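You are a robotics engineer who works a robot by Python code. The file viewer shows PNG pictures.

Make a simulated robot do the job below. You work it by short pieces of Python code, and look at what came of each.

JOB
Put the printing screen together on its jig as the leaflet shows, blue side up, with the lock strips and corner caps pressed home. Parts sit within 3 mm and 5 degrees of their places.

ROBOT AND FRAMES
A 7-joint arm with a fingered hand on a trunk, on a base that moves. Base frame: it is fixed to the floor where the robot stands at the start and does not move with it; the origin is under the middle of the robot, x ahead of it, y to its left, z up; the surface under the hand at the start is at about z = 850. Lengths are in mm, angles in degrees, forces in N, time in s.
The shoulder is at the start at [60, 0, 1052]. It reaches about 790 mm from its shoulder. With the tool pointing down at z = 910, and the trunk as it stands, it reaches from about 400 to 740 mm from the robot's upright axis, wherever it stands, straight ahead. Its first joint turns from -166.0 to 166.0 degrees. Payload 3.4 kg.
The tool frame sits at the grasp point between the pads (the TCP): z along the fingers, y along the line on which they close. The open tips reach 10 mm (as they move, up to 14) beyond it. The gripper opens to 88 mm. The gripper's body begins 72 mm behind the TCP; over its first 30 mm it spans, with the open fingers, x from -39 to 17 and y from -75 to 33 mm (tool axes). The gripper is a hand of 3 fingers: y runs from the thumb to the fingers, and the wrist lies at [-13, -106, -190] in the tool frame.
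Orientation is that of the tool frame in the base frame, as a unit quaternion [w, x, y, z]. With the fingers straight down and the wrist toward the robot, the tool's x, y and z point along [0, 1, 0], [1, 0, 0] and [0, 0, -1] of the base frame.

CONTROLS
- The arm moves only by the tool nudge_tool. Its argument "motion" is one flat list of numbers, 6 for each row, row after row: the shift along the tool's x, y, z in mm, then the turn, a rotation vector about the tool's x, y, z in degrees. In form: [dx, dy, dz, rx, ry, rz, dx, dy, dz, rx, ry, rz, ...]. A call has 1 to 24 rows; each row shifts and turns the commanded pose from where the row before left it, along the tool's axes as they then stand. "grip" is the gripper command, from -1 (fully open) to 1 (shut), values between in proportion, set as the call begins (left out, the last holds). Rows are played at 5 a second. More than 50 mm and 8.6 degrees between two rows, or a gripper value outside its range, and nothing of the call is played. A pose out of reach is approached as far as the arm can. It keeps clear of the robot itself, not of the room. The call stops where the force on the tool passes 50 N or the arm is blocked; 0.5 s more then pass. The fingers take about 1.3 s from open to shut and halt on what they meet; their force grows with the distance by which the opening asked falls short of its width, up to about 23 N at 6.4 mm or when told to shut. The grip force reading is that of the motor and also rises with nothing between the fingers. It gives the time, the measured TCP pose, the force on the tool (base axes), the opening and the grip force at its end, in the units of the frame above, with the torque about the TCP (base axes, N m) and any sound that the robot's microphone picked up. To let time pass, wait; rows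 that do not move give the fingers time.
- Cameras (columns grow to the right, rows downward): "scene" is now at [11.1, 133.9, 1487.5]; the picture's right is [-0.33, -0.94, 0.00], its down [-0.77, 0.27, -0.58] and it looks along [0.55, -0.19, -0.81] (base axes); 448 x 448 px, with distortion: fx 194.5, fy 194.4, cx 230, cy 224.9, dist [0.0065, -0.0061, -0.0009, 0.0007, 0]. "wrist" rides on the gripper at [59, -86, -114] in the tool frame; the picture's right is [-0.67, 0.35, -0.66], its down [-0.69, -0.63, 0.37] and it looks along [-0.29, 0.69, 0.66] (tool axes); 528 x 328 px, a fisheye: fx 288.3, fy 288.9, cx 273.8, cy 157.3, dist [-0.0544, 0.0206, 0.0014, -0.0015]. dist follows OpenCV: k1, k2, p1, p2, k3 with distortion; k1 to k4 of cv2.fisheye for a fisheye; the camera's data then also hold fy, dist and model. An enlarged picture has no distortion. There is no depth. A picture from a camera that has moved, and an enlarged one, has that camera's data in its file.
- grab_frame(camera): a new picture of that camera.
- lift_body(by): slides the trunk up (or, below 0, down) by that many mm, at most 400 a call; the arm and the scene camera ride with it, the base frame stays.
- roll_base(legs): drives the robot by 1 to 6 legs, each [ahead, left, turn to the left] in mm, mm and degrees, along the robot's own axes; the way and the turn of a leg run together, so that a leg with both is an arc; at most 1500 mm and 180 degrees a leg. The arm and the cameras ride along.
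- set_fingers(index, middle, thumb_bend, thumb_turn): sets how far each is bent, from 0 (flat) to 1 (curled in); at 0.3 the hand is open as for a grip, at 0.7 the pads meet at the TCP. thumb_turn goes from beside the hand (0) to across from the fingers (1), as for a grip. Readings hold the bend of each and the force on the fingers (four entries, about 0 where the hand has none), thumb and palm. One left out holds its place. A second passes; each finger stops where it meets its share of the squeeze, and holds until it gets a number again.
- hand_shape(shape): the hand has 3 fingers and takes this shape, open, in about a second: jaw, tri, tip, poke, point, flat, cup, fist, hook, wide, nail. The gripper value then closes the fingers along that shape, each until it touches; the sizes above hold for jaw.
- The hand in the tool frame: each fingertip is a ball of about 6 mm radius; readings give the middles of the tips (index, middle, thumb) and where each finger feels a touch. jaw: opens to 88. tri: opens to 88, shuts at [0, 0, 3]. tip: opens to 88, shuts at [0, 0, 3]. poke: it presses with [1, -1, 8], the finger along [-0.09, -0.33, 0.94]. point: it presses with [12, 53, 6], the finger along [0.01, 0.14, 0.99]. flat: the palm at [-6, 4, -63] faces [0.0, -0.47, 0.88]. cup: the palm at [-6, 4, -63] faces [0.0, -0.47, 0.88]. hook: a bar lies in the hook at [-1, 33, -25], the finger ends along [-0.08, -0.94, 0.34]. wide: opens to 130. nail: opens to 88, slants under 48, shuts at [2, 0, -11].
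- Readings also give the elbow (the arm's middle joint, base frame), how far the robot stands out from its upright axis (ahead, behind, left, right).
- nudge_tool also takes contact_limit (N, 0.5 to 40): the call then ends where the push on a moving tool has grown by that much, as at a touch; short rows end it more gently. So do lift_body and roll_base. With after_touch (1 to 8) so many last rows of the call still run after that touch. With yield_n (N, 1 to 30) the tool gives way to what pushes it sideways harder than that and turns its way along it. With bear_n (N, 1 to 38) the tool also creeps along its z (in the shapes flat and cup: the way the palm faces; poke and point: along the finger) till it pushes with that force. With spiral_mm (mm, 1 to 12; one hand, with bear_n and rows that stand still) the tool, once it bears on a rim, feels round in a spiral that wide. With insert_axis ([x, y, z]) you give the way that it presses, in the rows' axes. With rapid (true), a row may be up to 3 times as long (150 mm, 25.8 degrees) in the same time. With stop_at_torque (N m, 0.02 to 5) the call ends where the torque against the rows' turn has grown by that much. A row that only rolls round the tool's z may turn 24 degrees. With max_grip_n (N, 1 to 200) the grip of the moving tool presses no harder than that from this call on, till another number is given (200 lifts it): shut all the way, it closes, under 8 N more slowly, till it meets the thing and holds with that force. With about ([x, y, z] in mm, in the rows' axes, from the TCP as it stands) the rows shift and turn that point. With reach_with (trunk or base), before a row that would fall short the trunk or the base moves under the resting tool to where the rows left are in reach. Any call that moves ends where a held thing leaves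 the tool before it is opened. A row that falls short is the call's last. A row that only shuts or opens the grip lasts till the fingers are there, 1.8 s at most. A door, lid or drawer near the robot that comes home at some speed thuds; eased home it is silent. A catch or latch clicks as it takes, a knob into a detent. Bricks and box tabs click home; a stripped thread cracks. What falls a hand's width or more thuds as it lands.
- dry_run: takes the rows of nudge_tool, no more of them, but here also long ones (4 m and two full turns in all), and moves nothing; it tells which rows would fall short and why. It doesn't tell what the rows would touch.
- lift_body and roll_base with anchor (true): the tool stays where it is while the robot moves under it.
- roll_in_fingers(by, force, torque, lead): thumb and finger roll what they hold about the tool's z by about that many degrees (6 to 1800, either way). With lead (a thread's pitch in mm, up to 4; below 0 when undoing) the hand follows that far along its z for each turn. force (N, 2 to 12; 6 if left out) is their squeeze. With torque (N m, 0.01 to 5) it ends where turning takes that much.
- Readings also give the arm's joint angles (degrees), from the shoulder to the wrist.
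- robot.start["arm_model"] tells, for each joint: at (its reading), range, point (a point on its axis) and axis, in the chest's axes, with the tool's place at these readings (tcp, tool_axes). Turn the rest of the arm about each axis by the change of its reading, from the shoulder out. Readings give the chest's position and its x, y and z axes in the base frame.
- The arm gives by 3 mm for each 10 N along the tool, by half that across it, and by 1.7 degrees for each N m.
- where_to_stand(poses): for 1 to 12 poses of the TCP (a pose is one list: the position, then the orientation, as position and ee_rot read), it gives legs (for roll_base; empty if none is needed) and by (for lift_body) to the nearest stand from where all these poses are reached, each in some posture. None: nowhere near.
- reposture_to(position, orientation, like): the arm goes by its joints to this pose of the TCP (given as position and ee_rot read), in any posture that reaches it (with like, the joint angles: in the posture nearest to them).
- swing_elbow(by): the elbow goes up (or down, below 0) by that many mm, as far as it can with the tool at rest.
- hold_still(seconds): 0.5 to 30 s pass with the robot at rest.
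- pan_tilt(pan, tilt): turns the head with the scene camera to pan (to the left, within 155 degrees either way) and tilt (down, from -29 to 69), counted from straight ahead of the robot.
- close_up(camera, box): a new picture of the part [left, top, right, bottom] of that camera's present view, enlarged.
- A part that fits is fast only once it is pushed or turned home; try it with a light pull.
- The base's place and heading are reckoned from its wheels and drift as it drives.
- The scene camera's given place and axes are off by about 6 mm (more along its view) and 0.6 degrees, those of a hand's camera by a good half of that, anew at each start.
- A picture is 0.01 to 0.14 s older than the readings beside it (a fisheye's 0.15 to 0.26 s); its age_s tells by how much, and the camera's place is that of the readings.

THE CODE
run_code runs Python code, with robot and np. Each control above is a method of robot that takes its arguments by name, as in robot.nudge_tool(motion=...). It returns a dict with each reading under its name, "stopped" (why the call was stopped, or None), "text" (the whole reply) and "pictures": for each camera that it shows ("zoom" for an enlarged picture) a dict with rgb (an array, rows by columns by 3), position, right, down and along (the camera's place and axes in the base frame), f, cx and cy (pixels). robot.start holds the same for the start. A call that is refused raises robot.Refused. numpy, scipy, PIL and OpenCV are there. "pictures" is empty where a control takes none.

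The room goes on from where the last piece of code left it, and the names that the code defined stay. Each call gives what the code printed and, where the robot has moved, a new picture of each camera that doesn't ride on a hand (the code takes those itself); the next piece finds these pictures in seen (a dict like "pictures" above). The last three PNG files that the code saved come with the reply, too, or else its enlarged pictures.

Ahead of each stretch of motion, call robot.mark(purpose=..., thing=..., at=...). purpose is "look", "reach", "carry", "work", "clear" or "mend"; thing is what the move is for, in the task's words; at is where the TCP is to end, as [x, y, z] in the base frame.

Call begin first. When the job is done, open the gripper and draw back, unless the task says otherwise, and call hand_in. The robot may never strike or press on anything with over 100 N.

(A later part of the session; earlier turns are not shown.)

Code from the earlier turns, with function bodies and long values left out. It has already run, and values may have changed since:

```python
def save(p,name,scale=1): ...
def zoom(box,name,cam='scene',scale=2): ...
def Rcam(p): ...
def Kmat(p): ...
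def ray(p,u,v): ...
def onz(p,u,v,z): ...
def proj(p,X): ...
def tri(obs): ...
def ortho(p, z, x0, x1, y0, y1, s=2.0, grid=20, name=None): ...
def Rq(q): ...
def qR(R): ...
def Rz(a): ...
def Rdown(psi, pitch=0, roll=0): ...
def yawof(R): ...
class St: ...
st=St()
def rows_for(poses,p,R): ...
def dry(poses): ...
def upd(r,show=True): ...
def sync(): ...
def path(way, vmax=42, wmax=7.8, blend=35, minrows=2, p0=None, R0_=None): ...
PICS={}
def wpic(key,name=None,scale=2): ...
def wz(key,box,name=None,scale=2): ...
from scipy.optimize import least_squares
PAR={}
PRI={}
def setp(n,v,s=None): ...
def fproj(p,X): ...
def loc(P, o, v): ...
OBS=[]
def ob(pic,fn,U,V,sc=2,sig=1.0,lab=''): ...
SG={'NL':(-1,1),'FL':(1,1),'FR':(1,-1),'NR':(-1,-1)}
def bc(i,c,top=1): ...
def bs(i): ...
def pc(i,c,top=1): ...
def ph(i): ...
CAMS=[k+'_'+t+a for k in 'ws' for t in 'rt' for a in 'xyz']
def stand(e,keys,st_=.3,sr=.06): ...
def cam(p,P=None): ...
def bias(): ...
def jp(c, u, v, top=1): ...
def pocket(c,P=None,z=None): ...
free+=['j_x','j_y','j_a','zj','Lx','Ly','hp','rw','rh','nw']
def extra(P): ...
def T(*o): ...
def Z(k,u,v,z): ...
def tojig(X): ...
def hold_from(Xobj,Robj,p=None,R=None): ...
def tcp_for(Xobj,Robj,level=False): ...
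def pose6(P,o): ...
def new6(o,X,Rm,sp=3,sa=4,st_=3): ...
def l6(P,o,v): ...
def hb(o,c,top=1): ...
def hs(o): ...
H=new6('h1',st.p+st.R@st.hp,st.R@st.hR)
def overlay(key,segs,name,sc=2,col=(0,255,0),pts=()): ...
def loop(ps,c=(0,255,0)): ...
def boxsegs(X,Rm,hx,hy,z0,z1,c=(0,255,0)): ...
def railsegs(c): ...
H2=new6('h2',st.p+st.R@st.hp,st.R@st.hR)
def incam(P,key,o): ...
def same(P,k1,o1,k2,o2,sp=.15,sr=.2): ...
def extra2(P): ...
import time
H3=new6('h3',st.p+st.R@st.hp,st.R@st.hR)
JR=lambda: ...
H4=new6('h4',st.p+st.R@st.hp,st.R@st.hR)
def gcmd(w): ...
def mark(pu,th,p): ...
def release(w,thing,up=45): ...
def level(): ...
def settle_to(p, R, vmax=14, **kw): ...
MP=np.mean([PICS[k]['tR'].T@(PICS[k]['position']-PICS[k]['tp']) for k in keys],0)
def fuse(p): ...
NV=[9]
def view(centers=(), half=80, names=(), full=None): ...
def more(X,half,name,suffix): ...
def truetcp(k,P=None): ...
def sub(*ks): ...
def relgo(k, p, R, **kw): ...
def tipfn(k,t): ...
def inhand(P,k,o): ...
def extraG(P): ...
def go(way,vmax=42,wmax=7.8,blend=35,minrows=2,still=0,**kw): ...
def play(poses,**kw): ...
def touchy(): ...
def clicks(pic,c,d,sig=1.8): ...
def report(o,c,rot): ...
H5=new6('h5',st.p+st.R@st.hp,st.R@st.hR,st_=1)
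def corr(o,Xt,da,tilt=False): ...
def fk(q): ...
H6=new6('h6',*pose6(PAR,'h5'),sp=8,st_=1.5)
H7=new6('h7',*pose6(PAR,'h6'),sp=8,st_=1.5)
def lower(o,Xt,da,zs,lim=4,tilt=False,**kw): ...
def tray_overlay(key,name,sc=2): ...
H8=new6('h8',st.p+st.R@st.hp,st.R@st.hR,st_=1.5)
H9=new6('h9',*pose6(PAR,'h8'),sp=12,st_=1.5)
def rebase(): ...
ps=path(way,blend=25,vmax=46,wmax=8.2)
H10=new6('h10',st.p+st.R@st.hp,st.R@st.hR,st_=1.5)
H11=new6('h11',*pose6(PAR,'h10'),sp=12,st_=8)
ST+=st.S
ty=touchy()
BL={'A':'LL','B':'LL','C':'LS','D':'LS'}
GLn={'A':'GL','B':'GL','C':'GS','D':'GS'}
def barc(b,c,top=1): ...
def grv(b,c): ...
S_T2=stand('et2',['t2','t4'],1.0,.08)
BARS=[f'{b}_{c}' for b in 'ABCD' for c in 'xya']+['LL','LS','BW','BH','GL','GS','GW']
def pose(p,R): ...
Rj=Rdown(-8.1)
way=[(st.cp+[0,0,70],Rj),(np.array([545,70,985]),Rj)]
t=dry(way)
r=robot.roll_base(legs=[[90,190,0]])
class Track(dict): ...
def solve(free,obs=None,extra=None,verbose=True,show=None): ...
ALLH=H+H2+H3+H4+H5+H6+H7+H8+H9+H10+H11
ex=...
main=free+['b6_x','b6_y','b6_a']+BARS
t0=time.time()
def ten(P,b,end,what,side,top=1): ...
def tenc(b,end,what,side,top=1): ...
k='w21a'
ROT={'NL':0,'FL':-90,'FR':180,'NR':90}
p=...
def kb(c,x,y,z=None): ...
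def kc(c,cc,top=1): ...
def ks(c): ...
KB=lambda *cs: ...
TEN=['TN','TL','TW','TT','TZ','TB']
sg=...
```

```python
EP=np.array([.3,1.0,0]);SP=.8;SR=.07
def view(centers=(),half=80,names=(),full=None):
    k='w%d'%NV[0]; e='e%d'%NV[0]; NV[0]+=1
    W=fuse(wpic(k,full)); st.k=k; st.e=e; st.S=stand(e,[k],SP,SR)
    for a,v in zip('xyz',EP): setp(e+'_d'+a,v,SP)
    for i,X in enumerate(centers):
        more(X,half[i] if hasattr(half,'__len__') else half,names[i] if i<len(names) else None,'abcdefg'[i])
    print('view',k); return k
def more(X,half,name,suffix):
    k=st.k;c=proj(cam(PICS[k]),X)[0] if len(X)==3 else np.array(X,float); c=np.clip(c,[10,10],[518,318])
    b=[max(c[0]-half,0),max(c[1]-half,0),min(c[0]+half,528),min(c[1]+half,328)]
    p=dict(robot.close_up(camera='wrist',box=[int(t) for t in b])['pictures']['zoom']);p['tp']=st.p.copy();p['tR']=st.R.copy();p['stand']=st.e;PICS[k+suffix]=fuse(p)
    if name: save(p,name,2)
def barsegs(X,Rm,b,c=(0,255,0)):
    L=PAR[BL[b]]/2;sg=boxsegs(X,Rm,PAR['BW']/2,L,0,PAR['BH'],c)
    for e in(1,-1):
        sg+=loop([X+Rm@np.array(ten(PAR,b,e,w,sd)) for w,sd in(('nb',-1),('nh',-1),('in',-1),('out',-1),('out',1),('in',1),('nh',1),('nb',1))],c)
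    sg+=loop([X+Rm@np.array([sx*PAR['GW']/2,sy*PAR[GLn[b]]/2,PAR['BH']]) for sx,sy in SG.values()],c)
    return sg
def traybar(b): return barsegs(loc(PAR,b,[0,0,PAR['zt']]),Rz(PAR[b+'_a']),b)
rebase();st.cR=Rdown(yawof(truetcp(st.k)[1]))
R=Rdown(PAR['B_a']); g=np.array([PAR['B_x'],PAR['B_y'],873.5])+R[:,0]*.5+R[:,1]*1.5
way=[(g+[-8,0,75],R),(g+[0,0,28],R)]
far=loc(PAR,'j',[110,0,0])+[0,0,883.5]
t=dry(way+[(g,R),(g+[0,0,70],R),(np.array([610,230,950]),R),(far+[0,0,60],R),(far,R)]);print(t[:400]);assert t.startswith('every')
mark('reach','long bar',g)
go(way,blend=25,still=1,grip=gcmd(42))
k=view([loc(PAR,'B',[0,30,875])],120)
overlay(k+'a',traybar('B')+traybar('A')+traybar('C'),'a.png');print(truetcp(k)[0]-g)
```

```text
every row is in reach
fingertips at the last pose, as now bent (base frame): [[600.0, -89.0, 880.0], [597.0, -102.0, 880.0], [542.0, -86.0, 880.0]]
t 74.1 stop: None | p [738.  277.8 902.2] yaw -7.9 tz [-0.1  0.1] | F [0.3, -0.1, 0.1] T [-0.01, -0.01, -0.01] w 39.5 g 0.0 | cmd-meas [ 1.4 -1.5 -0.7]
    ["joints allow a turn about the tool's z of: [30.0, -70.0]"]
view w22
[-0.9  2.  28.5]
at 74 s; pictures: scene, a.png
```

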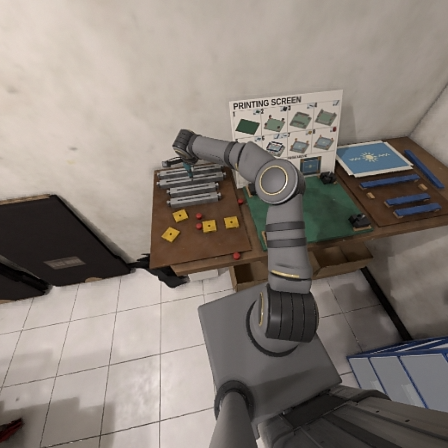

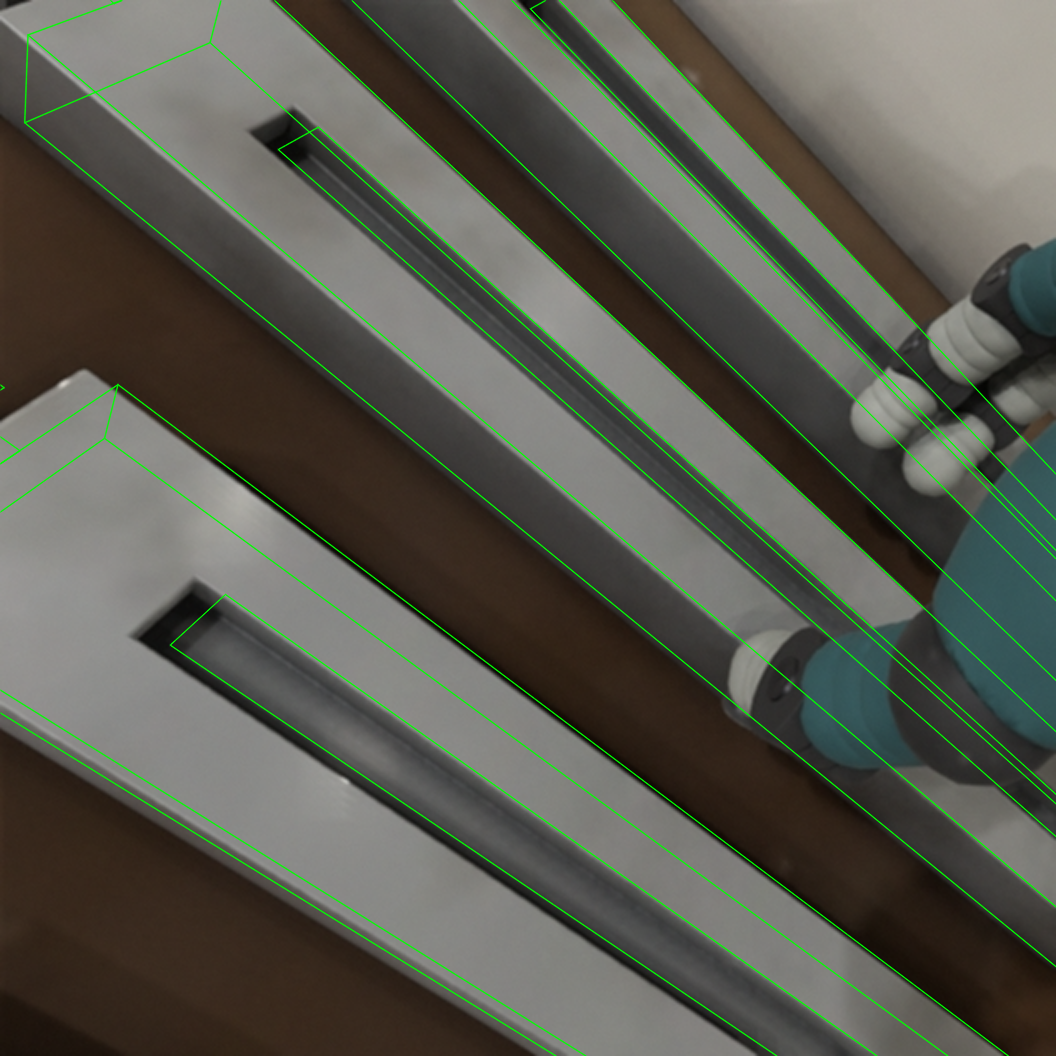

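```python
for fn,uv in [(grv('B','NL'),(247,131)),(grv('B','FL'),(293,106)),(barc('C','FL'),(86,369)),(grv('C','NL'),(129,636)),(grv('C','FL'),(195,578))]: ob('w22a',fn,*uv,lab='x')
for a in 'xyz': PRI['e22_d'+a]=(EP['xyz'.index(a)],1.5)
s=solve(st.S,sub('w22'),show=st.S)
print(truetcp(k)[0]-g, PICS[k]['raw'][2], PICS[k]['raw'][0]-PICS[k]['tR']@MP)
more(loc(PAR,'B',[0,-125,875]),45,None,'b');overlay(k+'b',traybar('B')+traybar('A')+traybar('C'),'b.png')
more(loc(PAR,'B',[0,125,875]),45,None,'c');overlay(k+'c',traybar('B')+traybar('A')+traybar('C'),'c.png')
```

```text
e22_dx=0.92(0.28), e22_dy=-2.59(0.17), e22_dz=-0.94(0.64), e22_rx=-0.00(0.07), e22_ry=0.00(0.07), e22_rz=-0.02(0.07)
rms 1.57 [('w22a', 'x', [2.3, -1.5])]
[-0.3 -1.6 27.6] [738.  277.8 902.2] [738.4 276.8 901.9]
at 74 s; pictures: b.png, c.png
```

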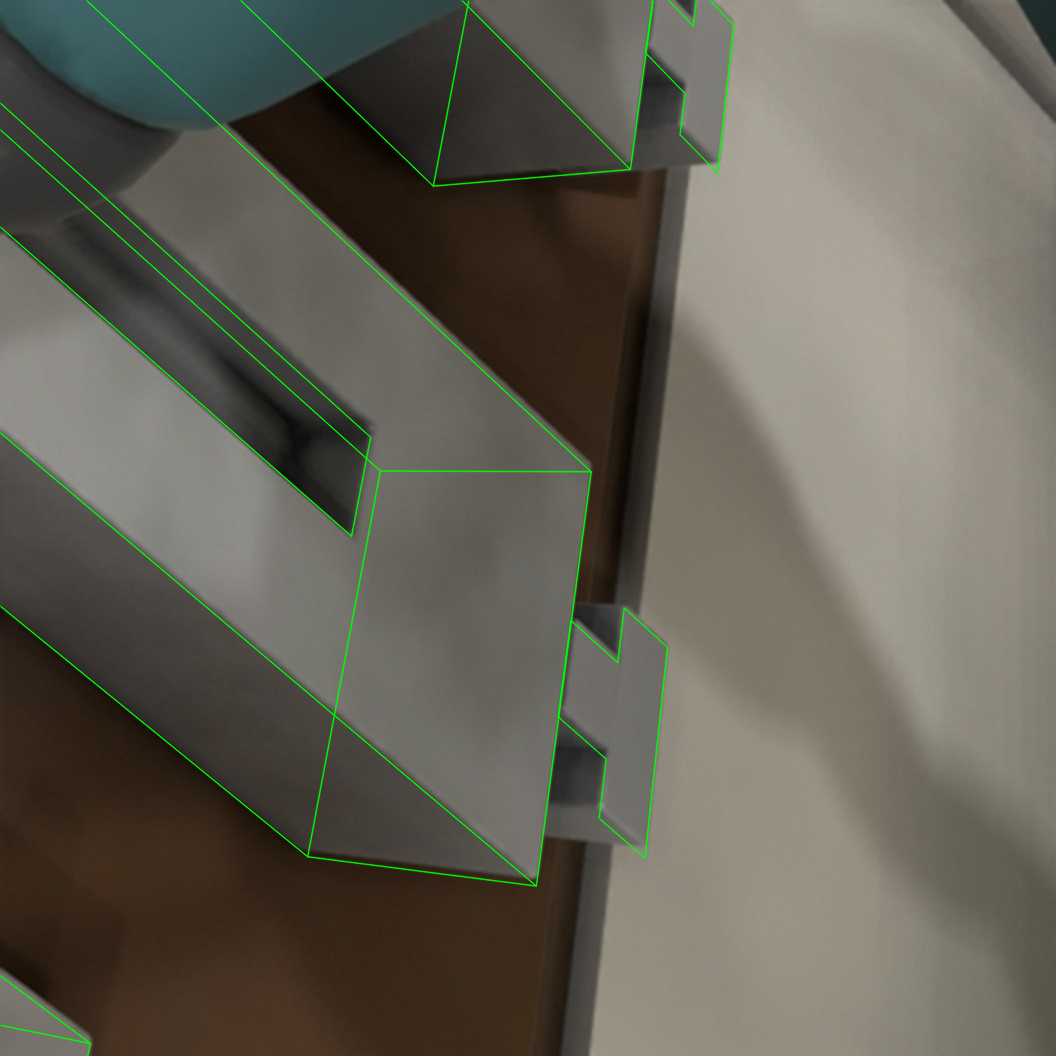

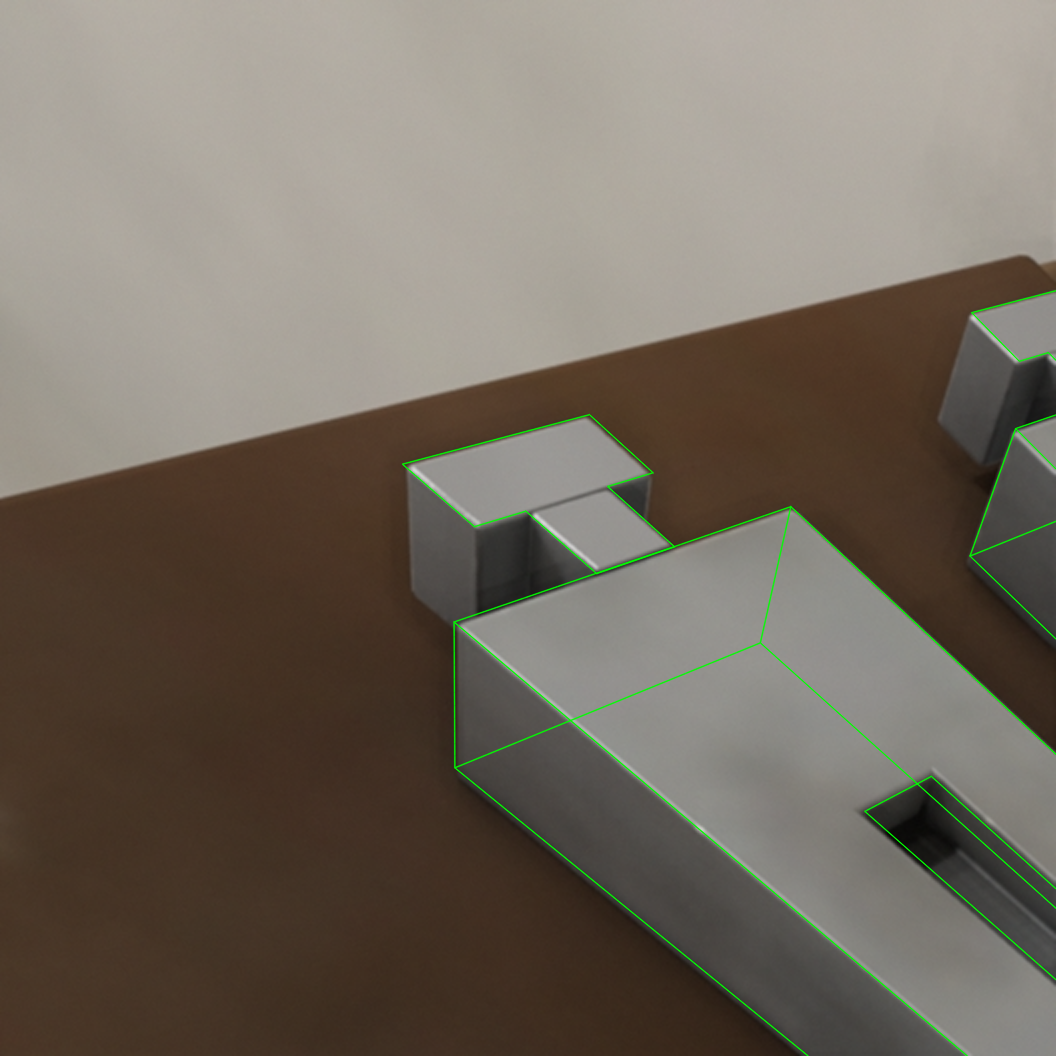

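```python
SP=1.3
rebase();st.cR=Rdown(yawof(truetcp(st.k)[1]))
st.e0=np.zeros(3)
r=play([(g+[0,0,z],R) for z in (20,13,6,0)],contact_limit=5)
assert not r['stopped']
r=play([(st.cp,st.cR)],grip=1,max_grip_n=22)
assert 18<r['gripper_width']<32
ty=touchy();print(ty,r['finger forces'])
hold_from(st.cp+R@np.array([-.5,ty,15]),Rz(PAR['B_a']),st.cp,st.cR)
def barspot(which): return loc(PAR,'j',{'F':[PAR['Lx']/2,0,PAR['zj']],'N':[-PAR['Lx']/2,0,PAR['zj']],'L':[0,PAR['Ly']/2,PAR['zj']],'R':[0,-PAR['Ly']/2,PAR['zj']]}[which])
p,R=tcp_for(barspot('F')+[0,0,30],Rz(PAR['j_a']),True);print(p,yawof(R))
mark('carry','long bar',p)
way=[(st.cp+[-5,0,70],st.cR),(np.array([612,240,955]),R),(p+[-12,0,42],R),(p,R)]
ps=path(way,blend=25,vmax=36);print(len(ps));t=dry(ps[:22]+[(p-[0,0,32],R)]);print(t[:300]);assert t.startswith('every')
go(way,blend=25,still=1,vmax=36)
k=view([pocket('FL')+[0,-18,26],pocket('FR')+[0,18,26]],[45,45],['a.png','b.png'],full='c.png')
```

```text
t 75.9 stop: stopped in row 4: the force on the tool changed by as much as was asked; the commanded pose now lies on the row's line, as far along as the tool got | p [739.8 278.9 880.1] yaw -8.4 tz [-0.1  0.1] | F [-0.5, -0.6, 1.2] T [-0.04, -0.03, 0.01] w 39.3 g 0.1 | cmd-meas [-0.4 -2.6  0. ]
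    ['touch: [-, [-10.5, 40.4, 0.3], -]', "joints allow a turn about the tool's z of: [30.0, -80.0]", "stopped in row 4: the force on the tool changed by as much as was asked; the commanded pose now lies on the row's line, as far along as the tool got"]
Traceback (most recent call last):
  File "code56", line 6, in <module>
    assert not r['stopped']
           ^^^^^^^^^^^^^^^^
AssertionError
at 76 s; pictures: scene
```

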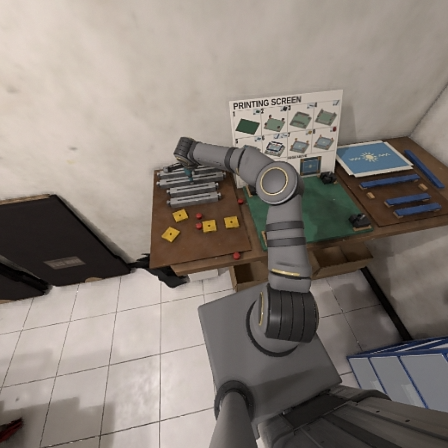

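```python
print(st.last['fingertips'])
k=view([loc(PAR,'B',[0,30,875])],120)
tp=truetcp(k)[0];print(tp-g)
for a in 'xy': PAR[st.e+'_d'+a]+=(g-tp)['xy'.index(a)]
overlay(k+'a',traybar('B')+traybar('A')+traybar('C'),'a.png')
PICS['t6']=dict(zoom([170,150,206,186],'b.png'),kind='s')
```

```text
[[4.7, 25.7, 2.8], [-10.3, 25.9, 3.7], [0.2, -26.5, 2.2]]
view w23
[0.3 3.1 6.7]
at 76 s; pictures: a.png, b.png
```

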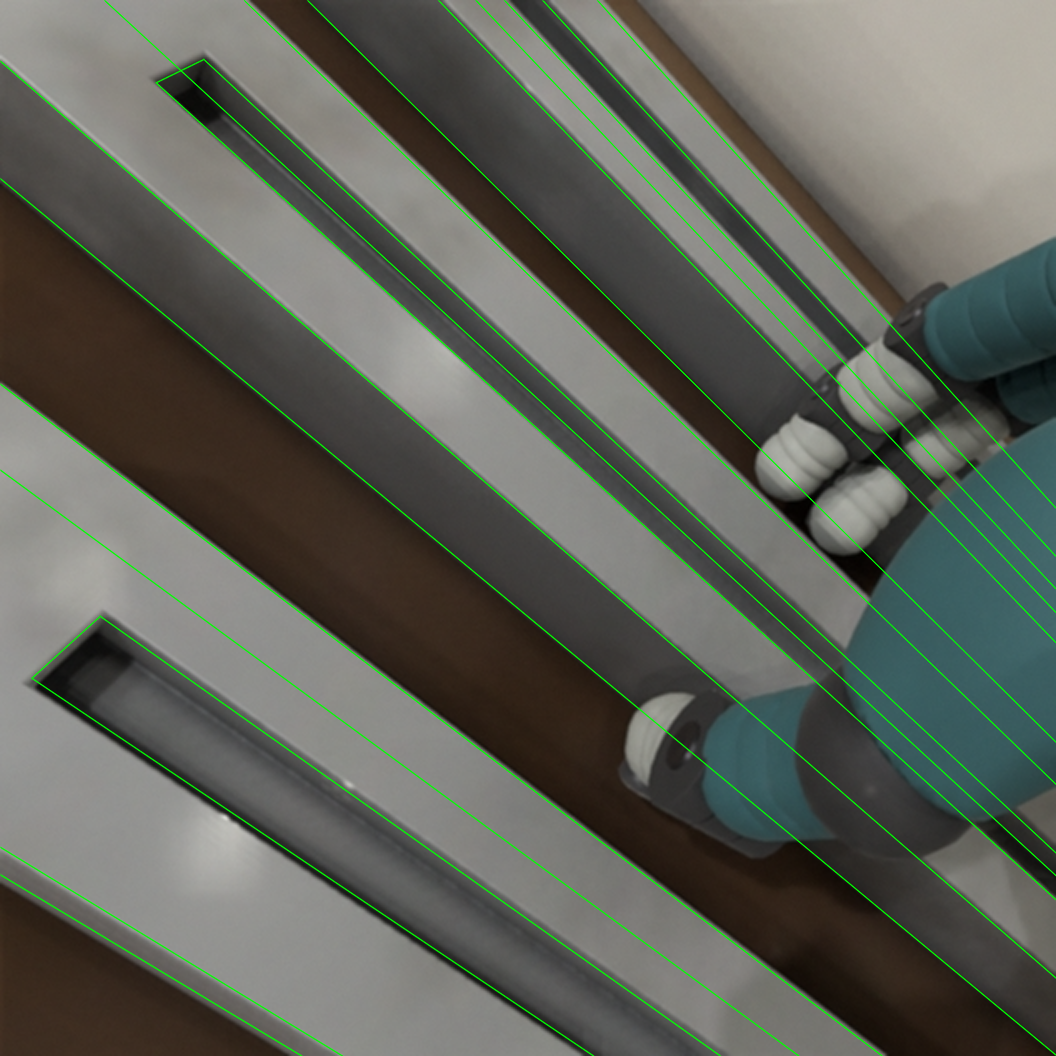

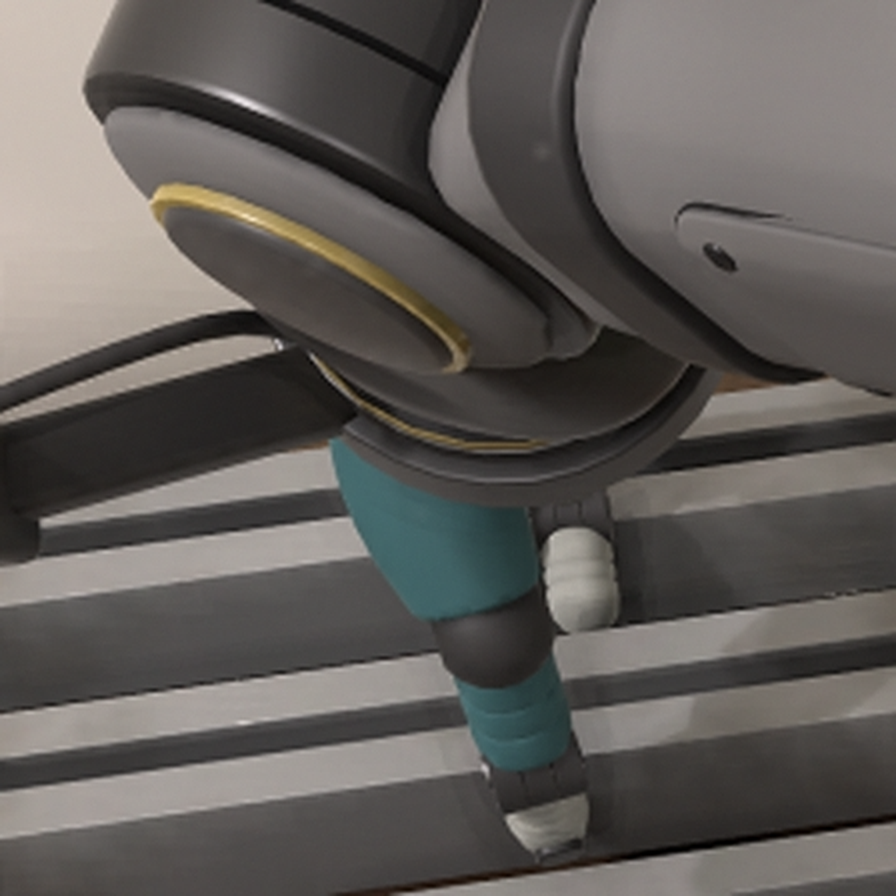

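```python
R=Rdown(PAR['B_a']); g=np.array([PAR['B_x'],PAR['B_y'],876])+R[:,0]*.5-R[:,1]*.6
r=play([(g+[0,0,z],R) for z in (4.5,4.5,4,2,0)],contact_limit=4,grip=gcmd(36))
print(st.last['fingertips'])
r=play([(st.cp,st.cR)],grip=1,max_grip_n=22)
ty=touchy();print(ty,r['finger forces'],st.last['fingertips'])
k=view([loc(PAR,'B',[0,30,875])],120)
tp=truetcp(k)[0];print(tp-g)
for a in 'xy': PAR[st.e+'_d'+a]+=(g-tp)['xy'.index(a)]
overlay(k+'a',traybar('B')+traybar('A')+traybar('C'),'a.png')
```

```text
t 77.3 stop: None | p [736.3 277.1 875.1] yaw -8.4 tz [-0.2  0.1] | F [0.1, 0.3, -0.1] T [-0.01, -0.01, -0.01] w 33.9 g 0.0 | cmd-meas [ 1.  -0.5  0.9]
    ["joints allow a turn about the tool's z of: [30.0, -80.0]"]
[[4.0, 22.9, 3.9], [-8.6, 22.8, 4.2], [-0.1, -24.7, 3.3]]
t 78.6 stop: None | p [736.2 277.  874.9] yaw -8.4 tz [-0.2  0.1] | F [0.2, -0.3, 0.0] T [0.02, -0.03, -0.04] w 20.5 g 22.2 | cmd-meas [ 1.1 -0.4  1.1]
    ['mean force: [-0.12, -0.14, -0.01]', 'touch: [[5.0, 14.0, 4.2], [-9.1, 14.0, 3.4], [-0.3, -16.0, 3.3]]', "joints allow a turn about the tool's z of: [30.0, -80.0]"]
-1.0 [14.0, 7.1, 0.1, 0.1, 20.9, 0.0] [[4.9, 15.7, 4.9], [-9.0, 17.5, 3.1], [1.1, -20.4, 2.9]]
view w24
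[-0.6  1.3 -0.6]
at 79 s; pictures: scene, a.png
```

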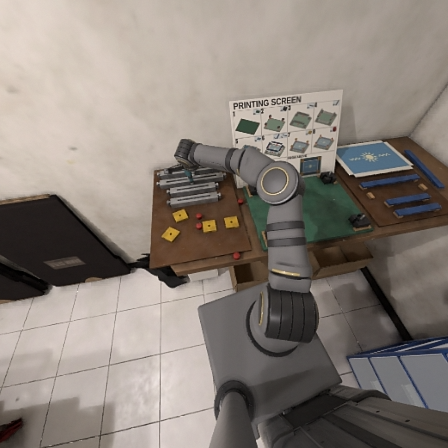

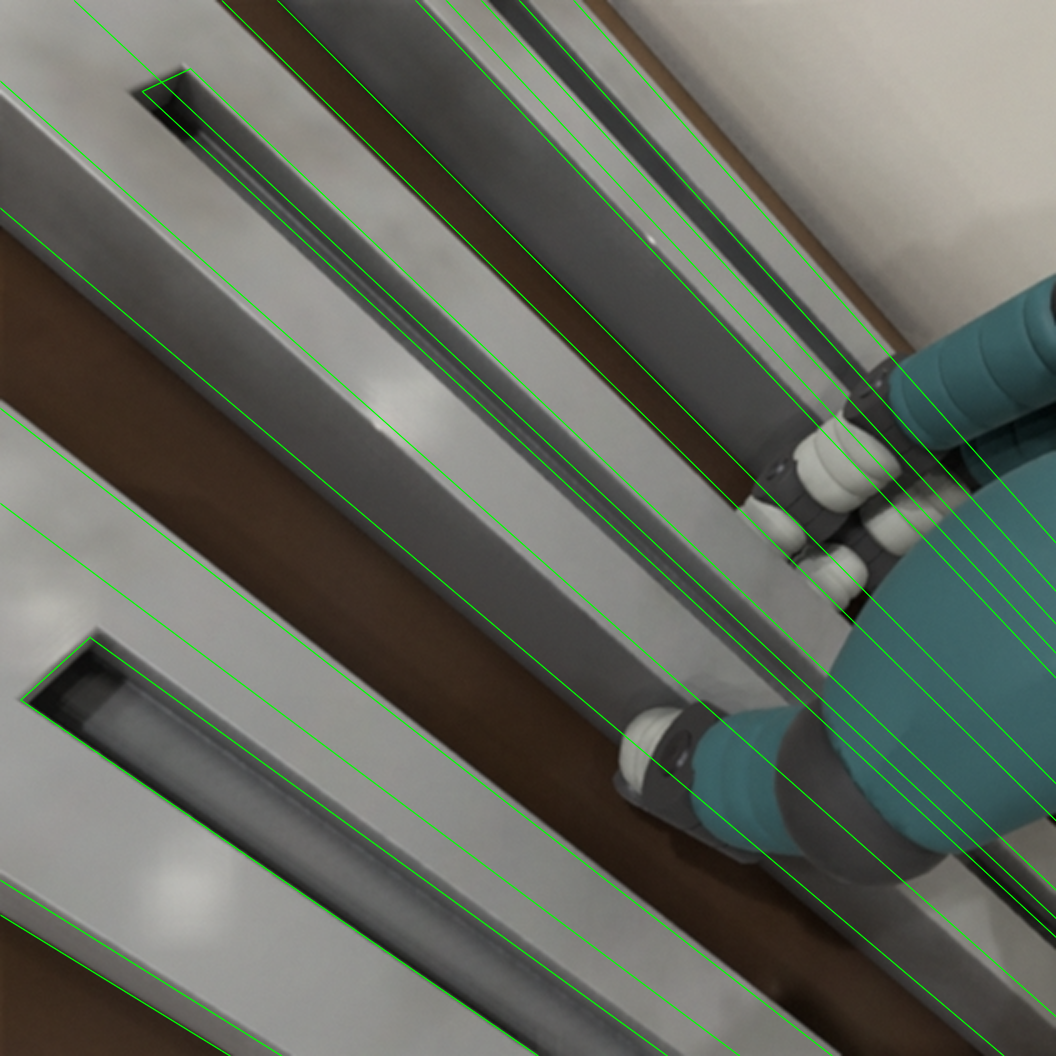

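```python
hold_from(st.cp+R@np.array([-.5,ty,17]),Rz(PAR['B_a']),st.cp,st.cR)
def barspot(which): return loc(PAR,'j',{'F':[PAR['Lx']/2,0,PAR['zj']],'N':[-PAR['Lx']/2,0,PAR['zj']],'L':[0,PAR['Ly']/2,PAR['zj']],'R':[0,-PAR['Ly']/2,PAR['zj']]}[which])
p,R=tcp_for(barspot('F')+[0,0,31],Rz(PAR['j_a']),True);print(p,yawof(R))
mark('carry','long bar',p)
way=[(st.cp+[-3,0,75],st.cR),(np.array([612,250,960]),R),(p+[-8,0,44],R),(p,R)]
ps=path(way,blend=25,vmax=36);print(len(ps));t=dry(ps[:22]+[(p-[0,0,33],R)]);print(t[:300]);assert t.startswith('every')
go(way,blend=25,still=1,vmax=36)
k=view([pocket('FL')+[0,-18,26],pocket('FR')+[0,18,26]],[45,45],['a.png','b.png'],full='c.png')
```

```text
[572.3 -89.2 916.5] -8.120875904251001
19
every row is in reach
fingertips at the last pose, as now bent (base frame): [[587.0, -84.0, 878.0], [586.0, -98.0, 879.0], [551.0, -84.0, 879.0]]
t 83.6 stop: None | p [570.9 -86.8 914.7] yaw -8.4 tz [-0.1  0.2] | F [-0.5, -0.2, -2.0] T [-0.01, 0.03, -0.02] w 20.2 g 21.5 | cmd-meas [ 1.4 -2.4  1.8]
    ['touch: [[6.2, 13.9, 4.0], [-8.9, 13.7, 3.0], [1.4, -15.8, 2.5]]', "joints allow a turn about the tool's z of: [140.0, -80.0]"]
view w25
at 84 s; pictures: scene, c.png, a.png, b.png
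```

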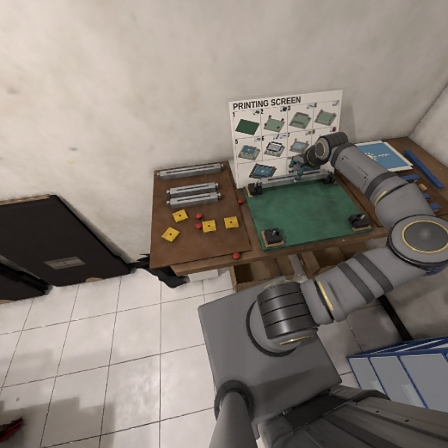

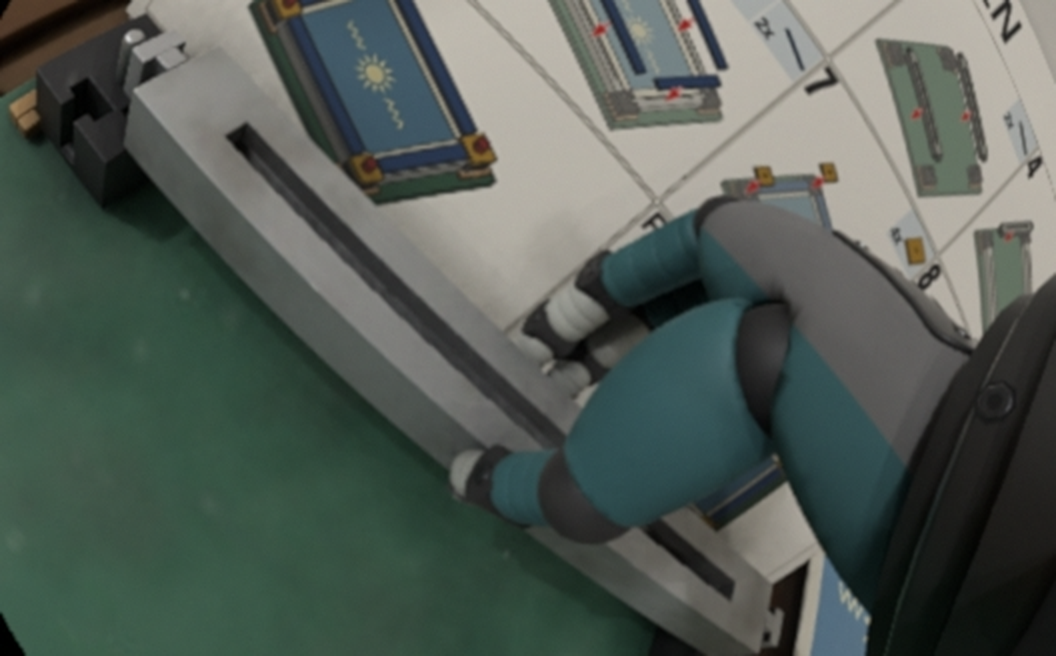

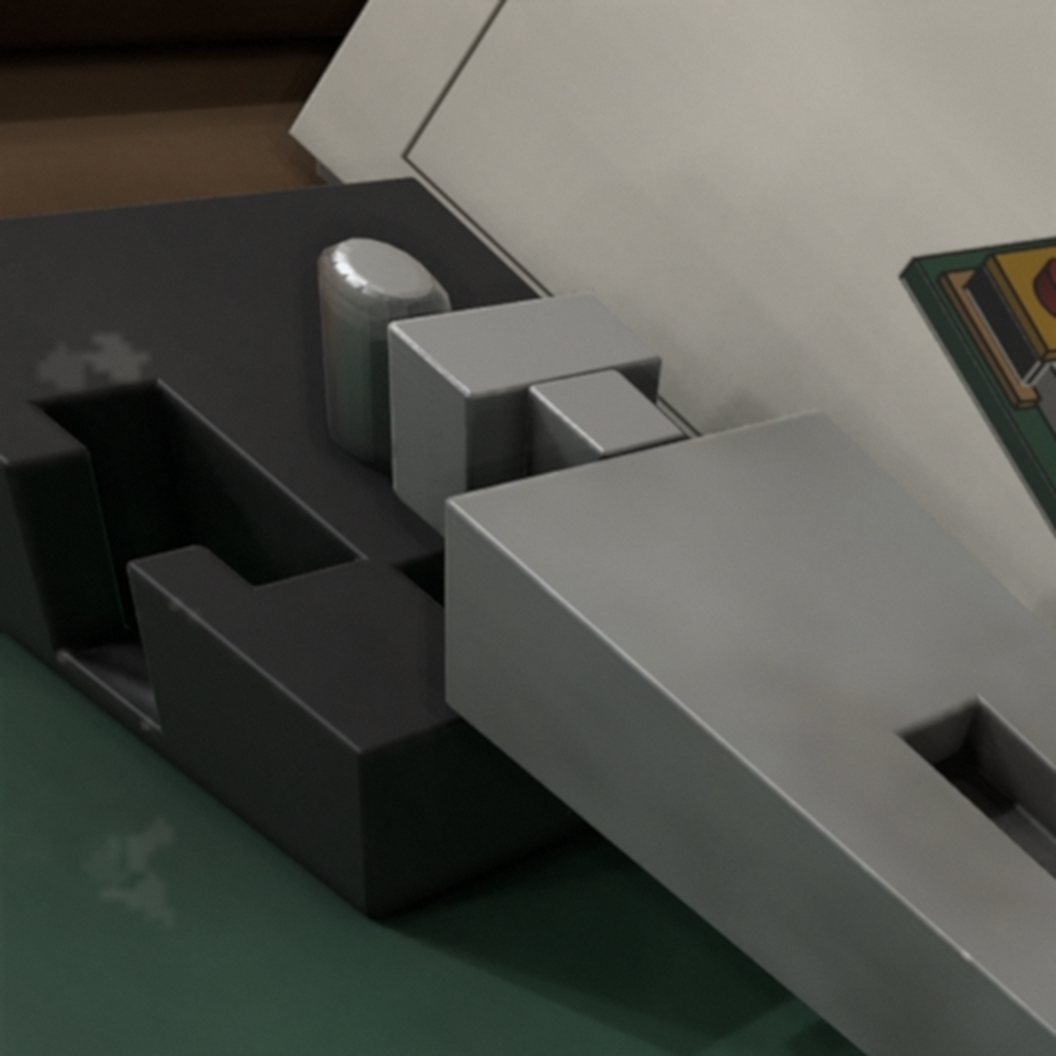

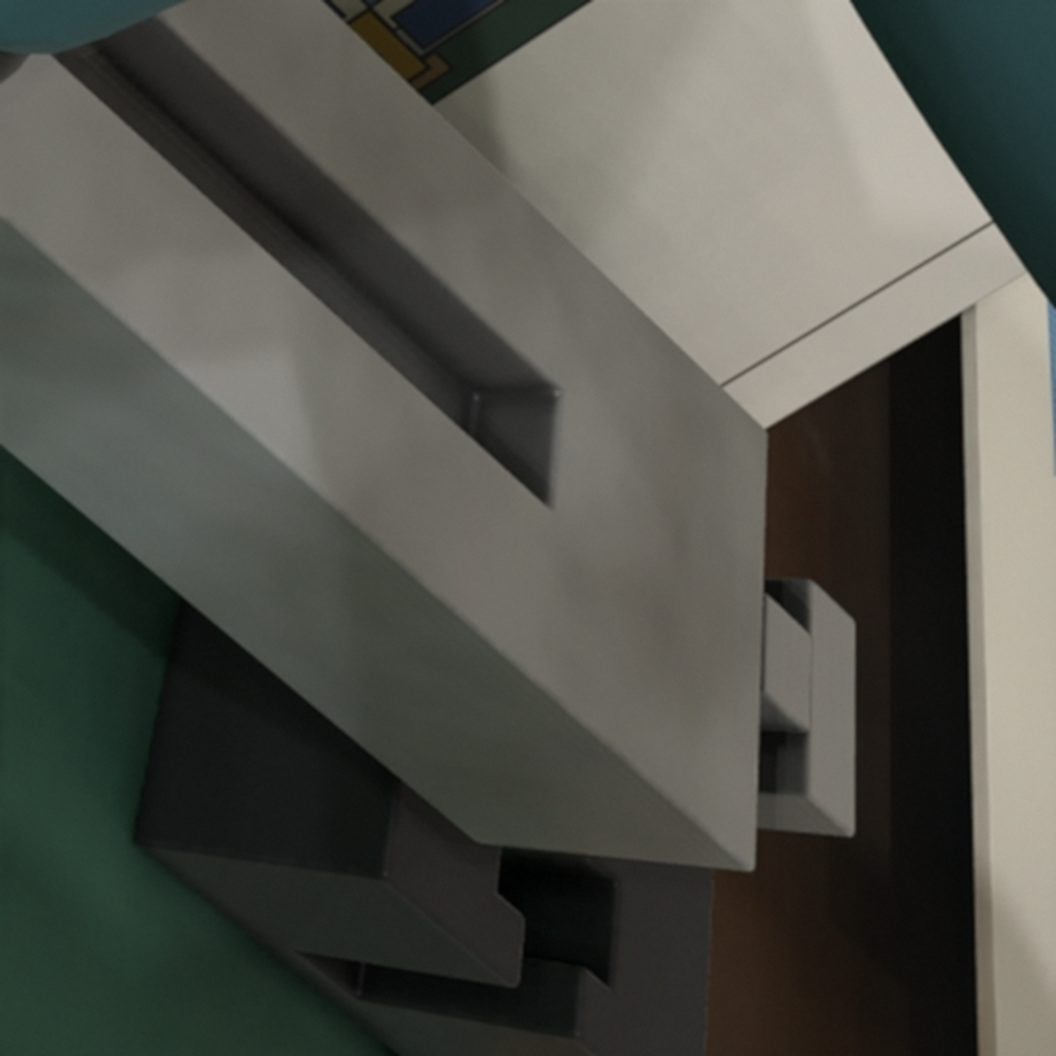

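```python
def hbar(o,b,c,top=1): return lambda P: l6(P,o,[SG[c][0]*P['BW']/2,SG[c][1]*P[BL[b]]/2,top*P['BH']])
def hgrv(o,b,c): return lambda P: l6(P,o,[SG[c][0]*P['GW']/2,SG[c][1]*P[GLn[b]]/2,P['BH']])
def hten(o,b,end,what,side,top=1): return lambda P: l6(P,o,ten(P,b,end,what,side,top))
setp('s1',9.8,.3);setp('s2',17.1,.3);setp('s3',8.0,.3);setp('s4',4.15,.3)
def kslot(c,face,a,w):
    # face 'x' (+x slot) or 'y' (-y slot); a: 1,2,'f' depth; w: +-3 (pocket) or +-4 (neck), sign along the other block axis
    def fn(P):
        d={1:P['s1'],2:P['s2'],'f':P['ba']/2}[a]; t=np.sign(w)*P['s%d'%abs(w)]
        return loc(P,'k'+c,([d,t] if face=='x' else [t,-d])+[P['zj']+P['bh']])
    return fn
def many(pic,lst,sig=2.0):
    for i,(fn,uv) in enumerate(lst): ob(pic,fn,*uv,sig=sig,lab=str(i))
B1=new6('m1',st.cp+st.cR@st.hp,st.cR@st.hR,sp=6,st_=5)
many('w25a',[(kc('FL','NL'),(413,177)),(kc('FL','FR'),(361,752)),(kc('FL','FR',0),(374,918)),(kslot('FL','y',1,-3),(160,380)),(kslot('FL','y',1,3),(365,558)),(kslot('FL','y',2,3),(255,587)),(kslot('FL','y',2,-3),(30,402)),(kslot('FL','y','f',4),(129,565)),(kslot('FL','x',1,-3),(394,564)),(ks('FL'),(385,270)),
 (hbar('m1','B','NL'),(447,498)),(hbar('m1','B','FL'),(820,412)),(hbar('m1','B','NL',0),(446,703)),(hten('m1','B',1,'out',-1),(389,323)),(hten('m1','B',1,'out',1),(591,294)),(hten('m1','B',1,'in',1),(662,358)),(hten('m1','B',1,'in',-1),(467,394)),(hten('m1','B',1,'nh',-1),(529,387)),(hten('m1','B',1,'nh',1),(617,370)),(hten('m1','B',1,'out',-1,0),(393,490)),(hgrv('m1','B','NL'),(897,735)),(hgrv('m1','B','FL'),(979,697))])
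many('w25b',[(kc('FR','FR'),(385,877)),(kc('FR','FR',0),(134,843)),(kslot('FR','x','f',-4),(519,987)),(kslot('FR','x',2,-4),(524,918)),(kslot('FR','x',2,-3),(497,892)),(kslot('FR','x',1,3),(616,878)),(kslot('FR','x',2,3),(611,988)),(kslot('FR','x','f',4),(580,1038)),
 (hbar('m1','B','FR'),(768,432)),(hbar('m1','B','NR'),(756,870)),(hbar('m1','B','NR',0),(481,842)),(hgrv('m1','B','FR'),(560,388)),(hgrv('m1','B','NR'),(553,508)),(hten('m1','B',-1,'out',1),(856,622)),(hten('m1','B',-1,'out',-1),(854,837)),(hten('m1','B',-1,'in',1),(810,578)),(hten('m1','B',-1,'in',-1),(807,793))])
DIM=['LL','BW','BH','GL','GW','TN','TL','TW','TT','TZ','TB','s1','s2','s3','s4']
for n,s_ in zip(DIM[:11],[.3,.25,.3,.4,.3,.3,.2,.3,.2,.2,.6]): PRI[n]=(PAR[n],s_)
PRI['LL']=(255.1,.3);PRI['TZ']=(0,.05)
s=solve(st.S+B1+KB('FL','FR')+DIM,sub('w25'),show=st.S+B1+KB('FL','FR')+DIM)
def slotc(c,face): 
    d=(PAR['s1']+PAR['s2'])/2; return loc(PAR,'k'+c,([d,0] if face=='x' else [0,-d])+[PAR['zj']+PAR['bh']])
def bar_report(o,b,ends):
    out=[]
    for e,(c,f) in zip((1,-1),ends):
        h=l6(PAR,o,[0,e*(PAR[BL[b]]/2+PAR['TL']+PAR['TT']/2),PAR['TB']]); d=JR().T@(h-slotc(c,f)); out.append(d); print(c,'tenon bottom - slot (jig axes)',d.round(2).tolist())
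    print('tilt',round(PAR[o+'_u'],2),round(PAR[o+'_v'],2),'in hand',inhand(PAR,st.k,o)[0]);return out
bar_report('m1','B',[('FL','x'),('FR','y')])
PICS['t7']=dict(zoom([243,172,275,204],'a.png'),kind='s');PICS['t8']=dict(zoom([312,160,344,192],'b.png'),kind='s')
```

```text
e25_dx=-0.22(0.39), e25_dy=-2.01(0.43), e25_dz=-0.02(0.31), e25_rx=0.00(0.06), e25_ry=-0.00(0.07), e25_rz=-0.02(0.06), m1_x=568.99(0.44), m1_y=-88.46(0.48), m1_z=898.04(0.44), m1_a=-8.79(0.12), m1_u=-1.29(0.15), m1_v=0.77(0.39), kFL_x=592.24(0.40), kFL_y=58.97(0.47), kFL_a=-98.35(0.23), kFR_x=550.37(0.40), kFR_y=-237.76(0.48), kFR_a=171.76(0.38), LL=254.97(0.28), BW=29.74(0.18), BH=21.18(0.25), GL=203.64(0.31), GW=7.77(0.28), TN=6.86(0.25), TL=6.43(0.13), TW=14.76(0.18), TT=6.08(0.13), TZ=-0.00(0.05), TB=5.56(0.40), s1=9.31(0.14), s2=17.10(0.14), s3=8.14(0.10), s4=4.22(0.16)
rms 0.44 []
FL tenon bottom - slot (jig axes) [-0.49, 0.99, 8.18]
FR tenon bottom - slot (jig axes) [-4.18, 0.45, 14.36]
tilt -1.29 0.77 in hand [ 0.1 -1.2 16.6]
at 84 s; pictures: a.png, b.png
```

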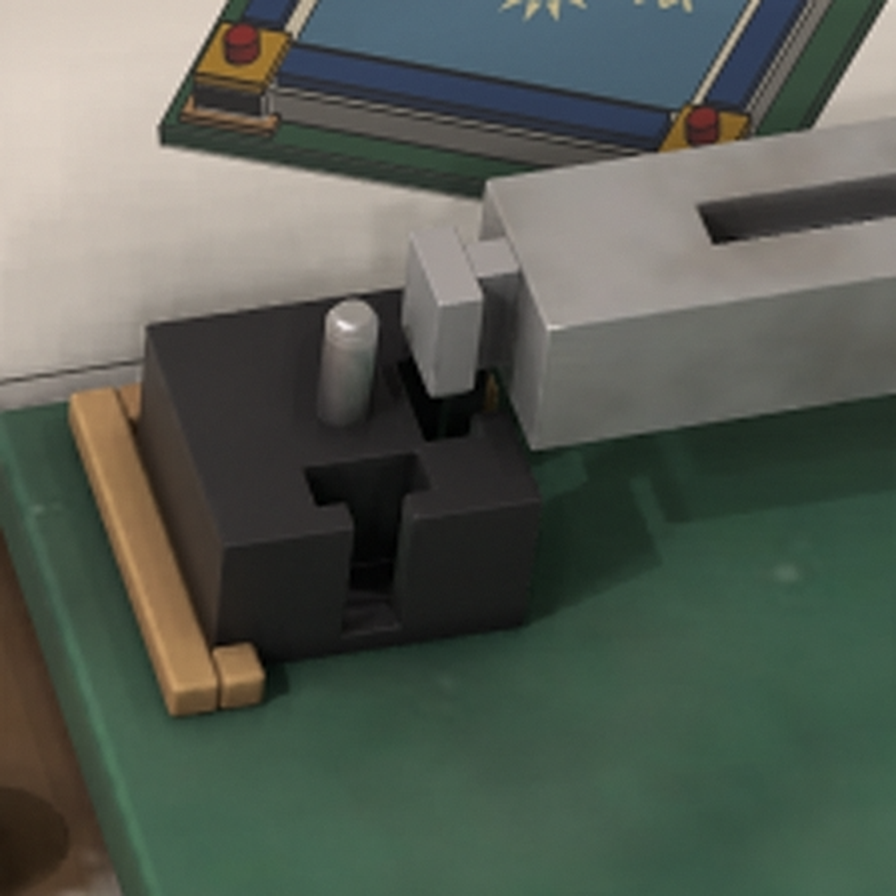

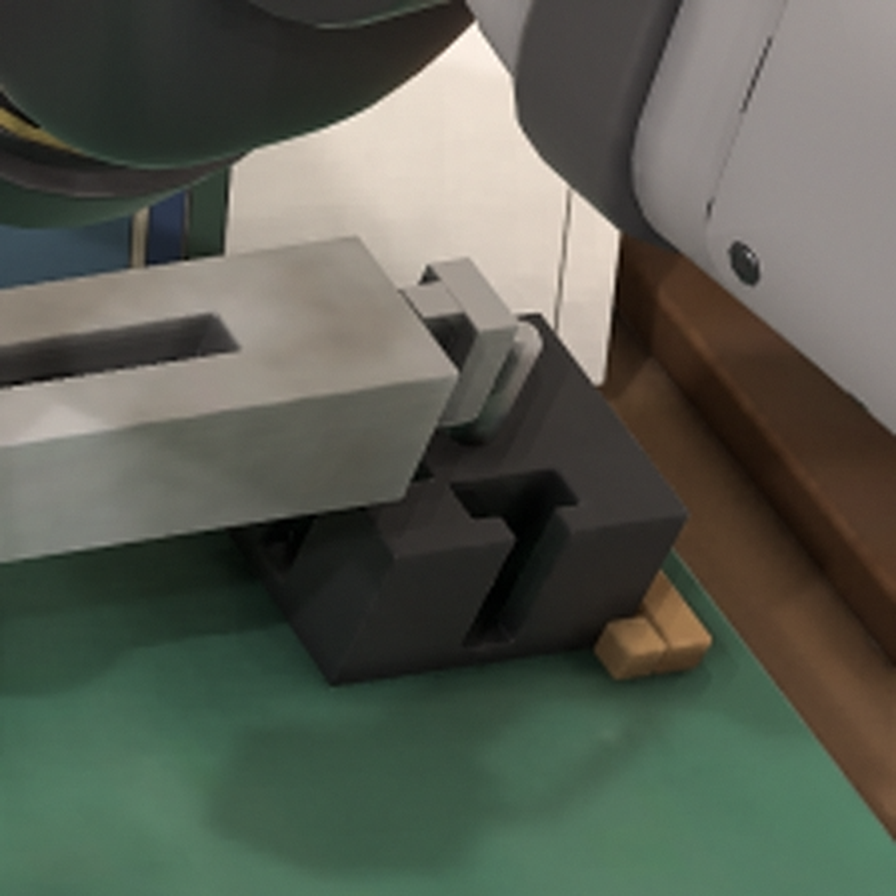

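```python
def sstand(keys):
    e='es%d'%NV[0];NV[0]+=1;S=stand(e,keys,1.5,.12)
    for a,v in zip('xyz',EP): setp(e+'_d'+a,v,1.5)
    return S
SS=sstand(['t7','t8'])
many('t7',[(kc('FL','NL'),(147,326)),(kc('FL','NR'),(224,546)),(kc('FL','FR'),(541,497)),(kc('FL','FR',0),(527,626)),(ks('FL'),(350,315)),(kslot('FL','y',1,-3),(304,468)),(kslot('FL','y',1,3),(415,453)),
 (hbar('m1','B','FL'),(486,182)),(hbar('m1','B','NL'),(549,327)),(hbar('m1','B','NL',0),(534,449)),(hten('m1','B',1,'out',1),(413,232)),(hten('m1','B',1,'out',-1),(441,294)),(hten('m1','B',1,'in',-1),(481,290)),(hten('m1','B',1,'out',-1,0),(435,396)),(hten('m1','B',1,'in',-1,0),(474,391)),(hgrv('m1','B','FL'),(697,205)),(hgrv('m1','B','NL'),(714,244))],1.3)
many('t8',[(kc('FR','FR'),(396,556)),(kc('FR','FR',0),(334,683)),(kc('FR','FL'),(687,514)),(kc('FR','NL'),(540,314)),(kslot('FR','x',1,-3),(449,484)),(kslot('FR','x',1,3),(556,469)),
 (hbar('m1','B','FR'),(357,236)),(hbar('m1','B','NR'),(458,373)),(hbar('m1','B','NR',0),(403,497)),(hten('m1','B',-1,'out',1),(469,257)),(hten('m1','B',-1,'out',-1),(517,324)),(hten('m1','B',-1,'in',-1),(480,330)),(hten('m1','B',-1,'in',1),(428,264)),(hgrv('m1','B','FR'),(217,314)),(hgrv('m1','B','NR'),(241,351))],1.3)
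s=solve(st.S+SS+B1+KB('FL','FR')+DIM,sub('w25')+sub('t7')+sub('t8'),show=SS+B1+KB('FL','FR')+DIM)
bar_report('m1','B',[('FL','x'),('FR','y')])
def bar_goal(ends):
    a,b=[slotc(*e) for e in ends]; d=a-b
    return np.r_[((a+b)/2)[:2],PAR['zj']], np.degrees(np.arctan2(d[1],d[0]))-90
ENDS=[('FL','x'),('FR','y')]
Xt,at=bar_goal(ENDS);print(Xt,at)
p,R=corr('m1',Xt+[0,0,25.5],PAR['m1_a']-at,True)
go([(p,R)],minrows=3,still=1)
k=view([pocket('FL')+[0,-18,26],pocket('FR')+[0,18,26]],[45,45],['a.png','b.png'])
```

```text
es26_dx=-0.98(0.68), es26_dy=-0.76(0.60), es26_dz=0.92(0.69), es26_rx=-0.01(0.08), es26_ry=-0.05(0.12), es26_rz=0.01(0.08), m1_x=568.81(0.38), m1_y=-88.38(0.41), m1_z=898.24(0.26), m1_a=-8.74(0.08), m1_u=-1.16(0.07), m1_v=1.04(0.33), kFL_x=592.36(0.38), kFL_y=59.27(0.42), kFL_a=-98.30(0.21), kFR_x=550.39(0.39), kFR_y=-237.86(0.41), kFR_a=171.52(0.28), LL=254.86(0.26), BW=29.68(0.17), BH=21.26(0.20), GL=203.57(0.27), GW=7.77(0.25), TN=6.86(0.25), TL=6.45(0.12), TW=14.63(0.16), TT=5.98(0.12), TZ=0.01(0.05), TB=5.31(0.32), s1=9.35(0.13), s2=17.09(0.13), s3=8.08(0.09), s4=4.22(0.15)
rms 0.68 [('t7', '11', [0.1, 3.9]), ('t7', '12', [1.6, 2.8])]
FL tenon bottom - slot (jig axes) [-0.85, 0.67, 8.45]
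FR tenon bottom - slot (jig axes) [-4.33, 0.63, 14.0]
tilt -1.16 1.04 in hand [-0.  -1.4 16.6]
[571.4 -89.3 868.5] -8.005192726509335
t 84.6 stop: None | p [572.2 -88.  910.1] yaw -7.4 tz [1.  1.5] | F [-0.5, 0.8, -1.7] T [-0.01, 0.02, -0.01] w 20.2 g 22.1 | cmd-meas [ 2.4 -2.4  2.1]
    ['touch: [[5.9, 13.9, 3.5], [-9.6, 14.5, 2.3], [0.7, -15.9, 1.5]]', "joints allow a turn about the tool's z of: [140.0, -80.0]"]
view w27
at 85 s; pictures: scene, a.png, b.png
```

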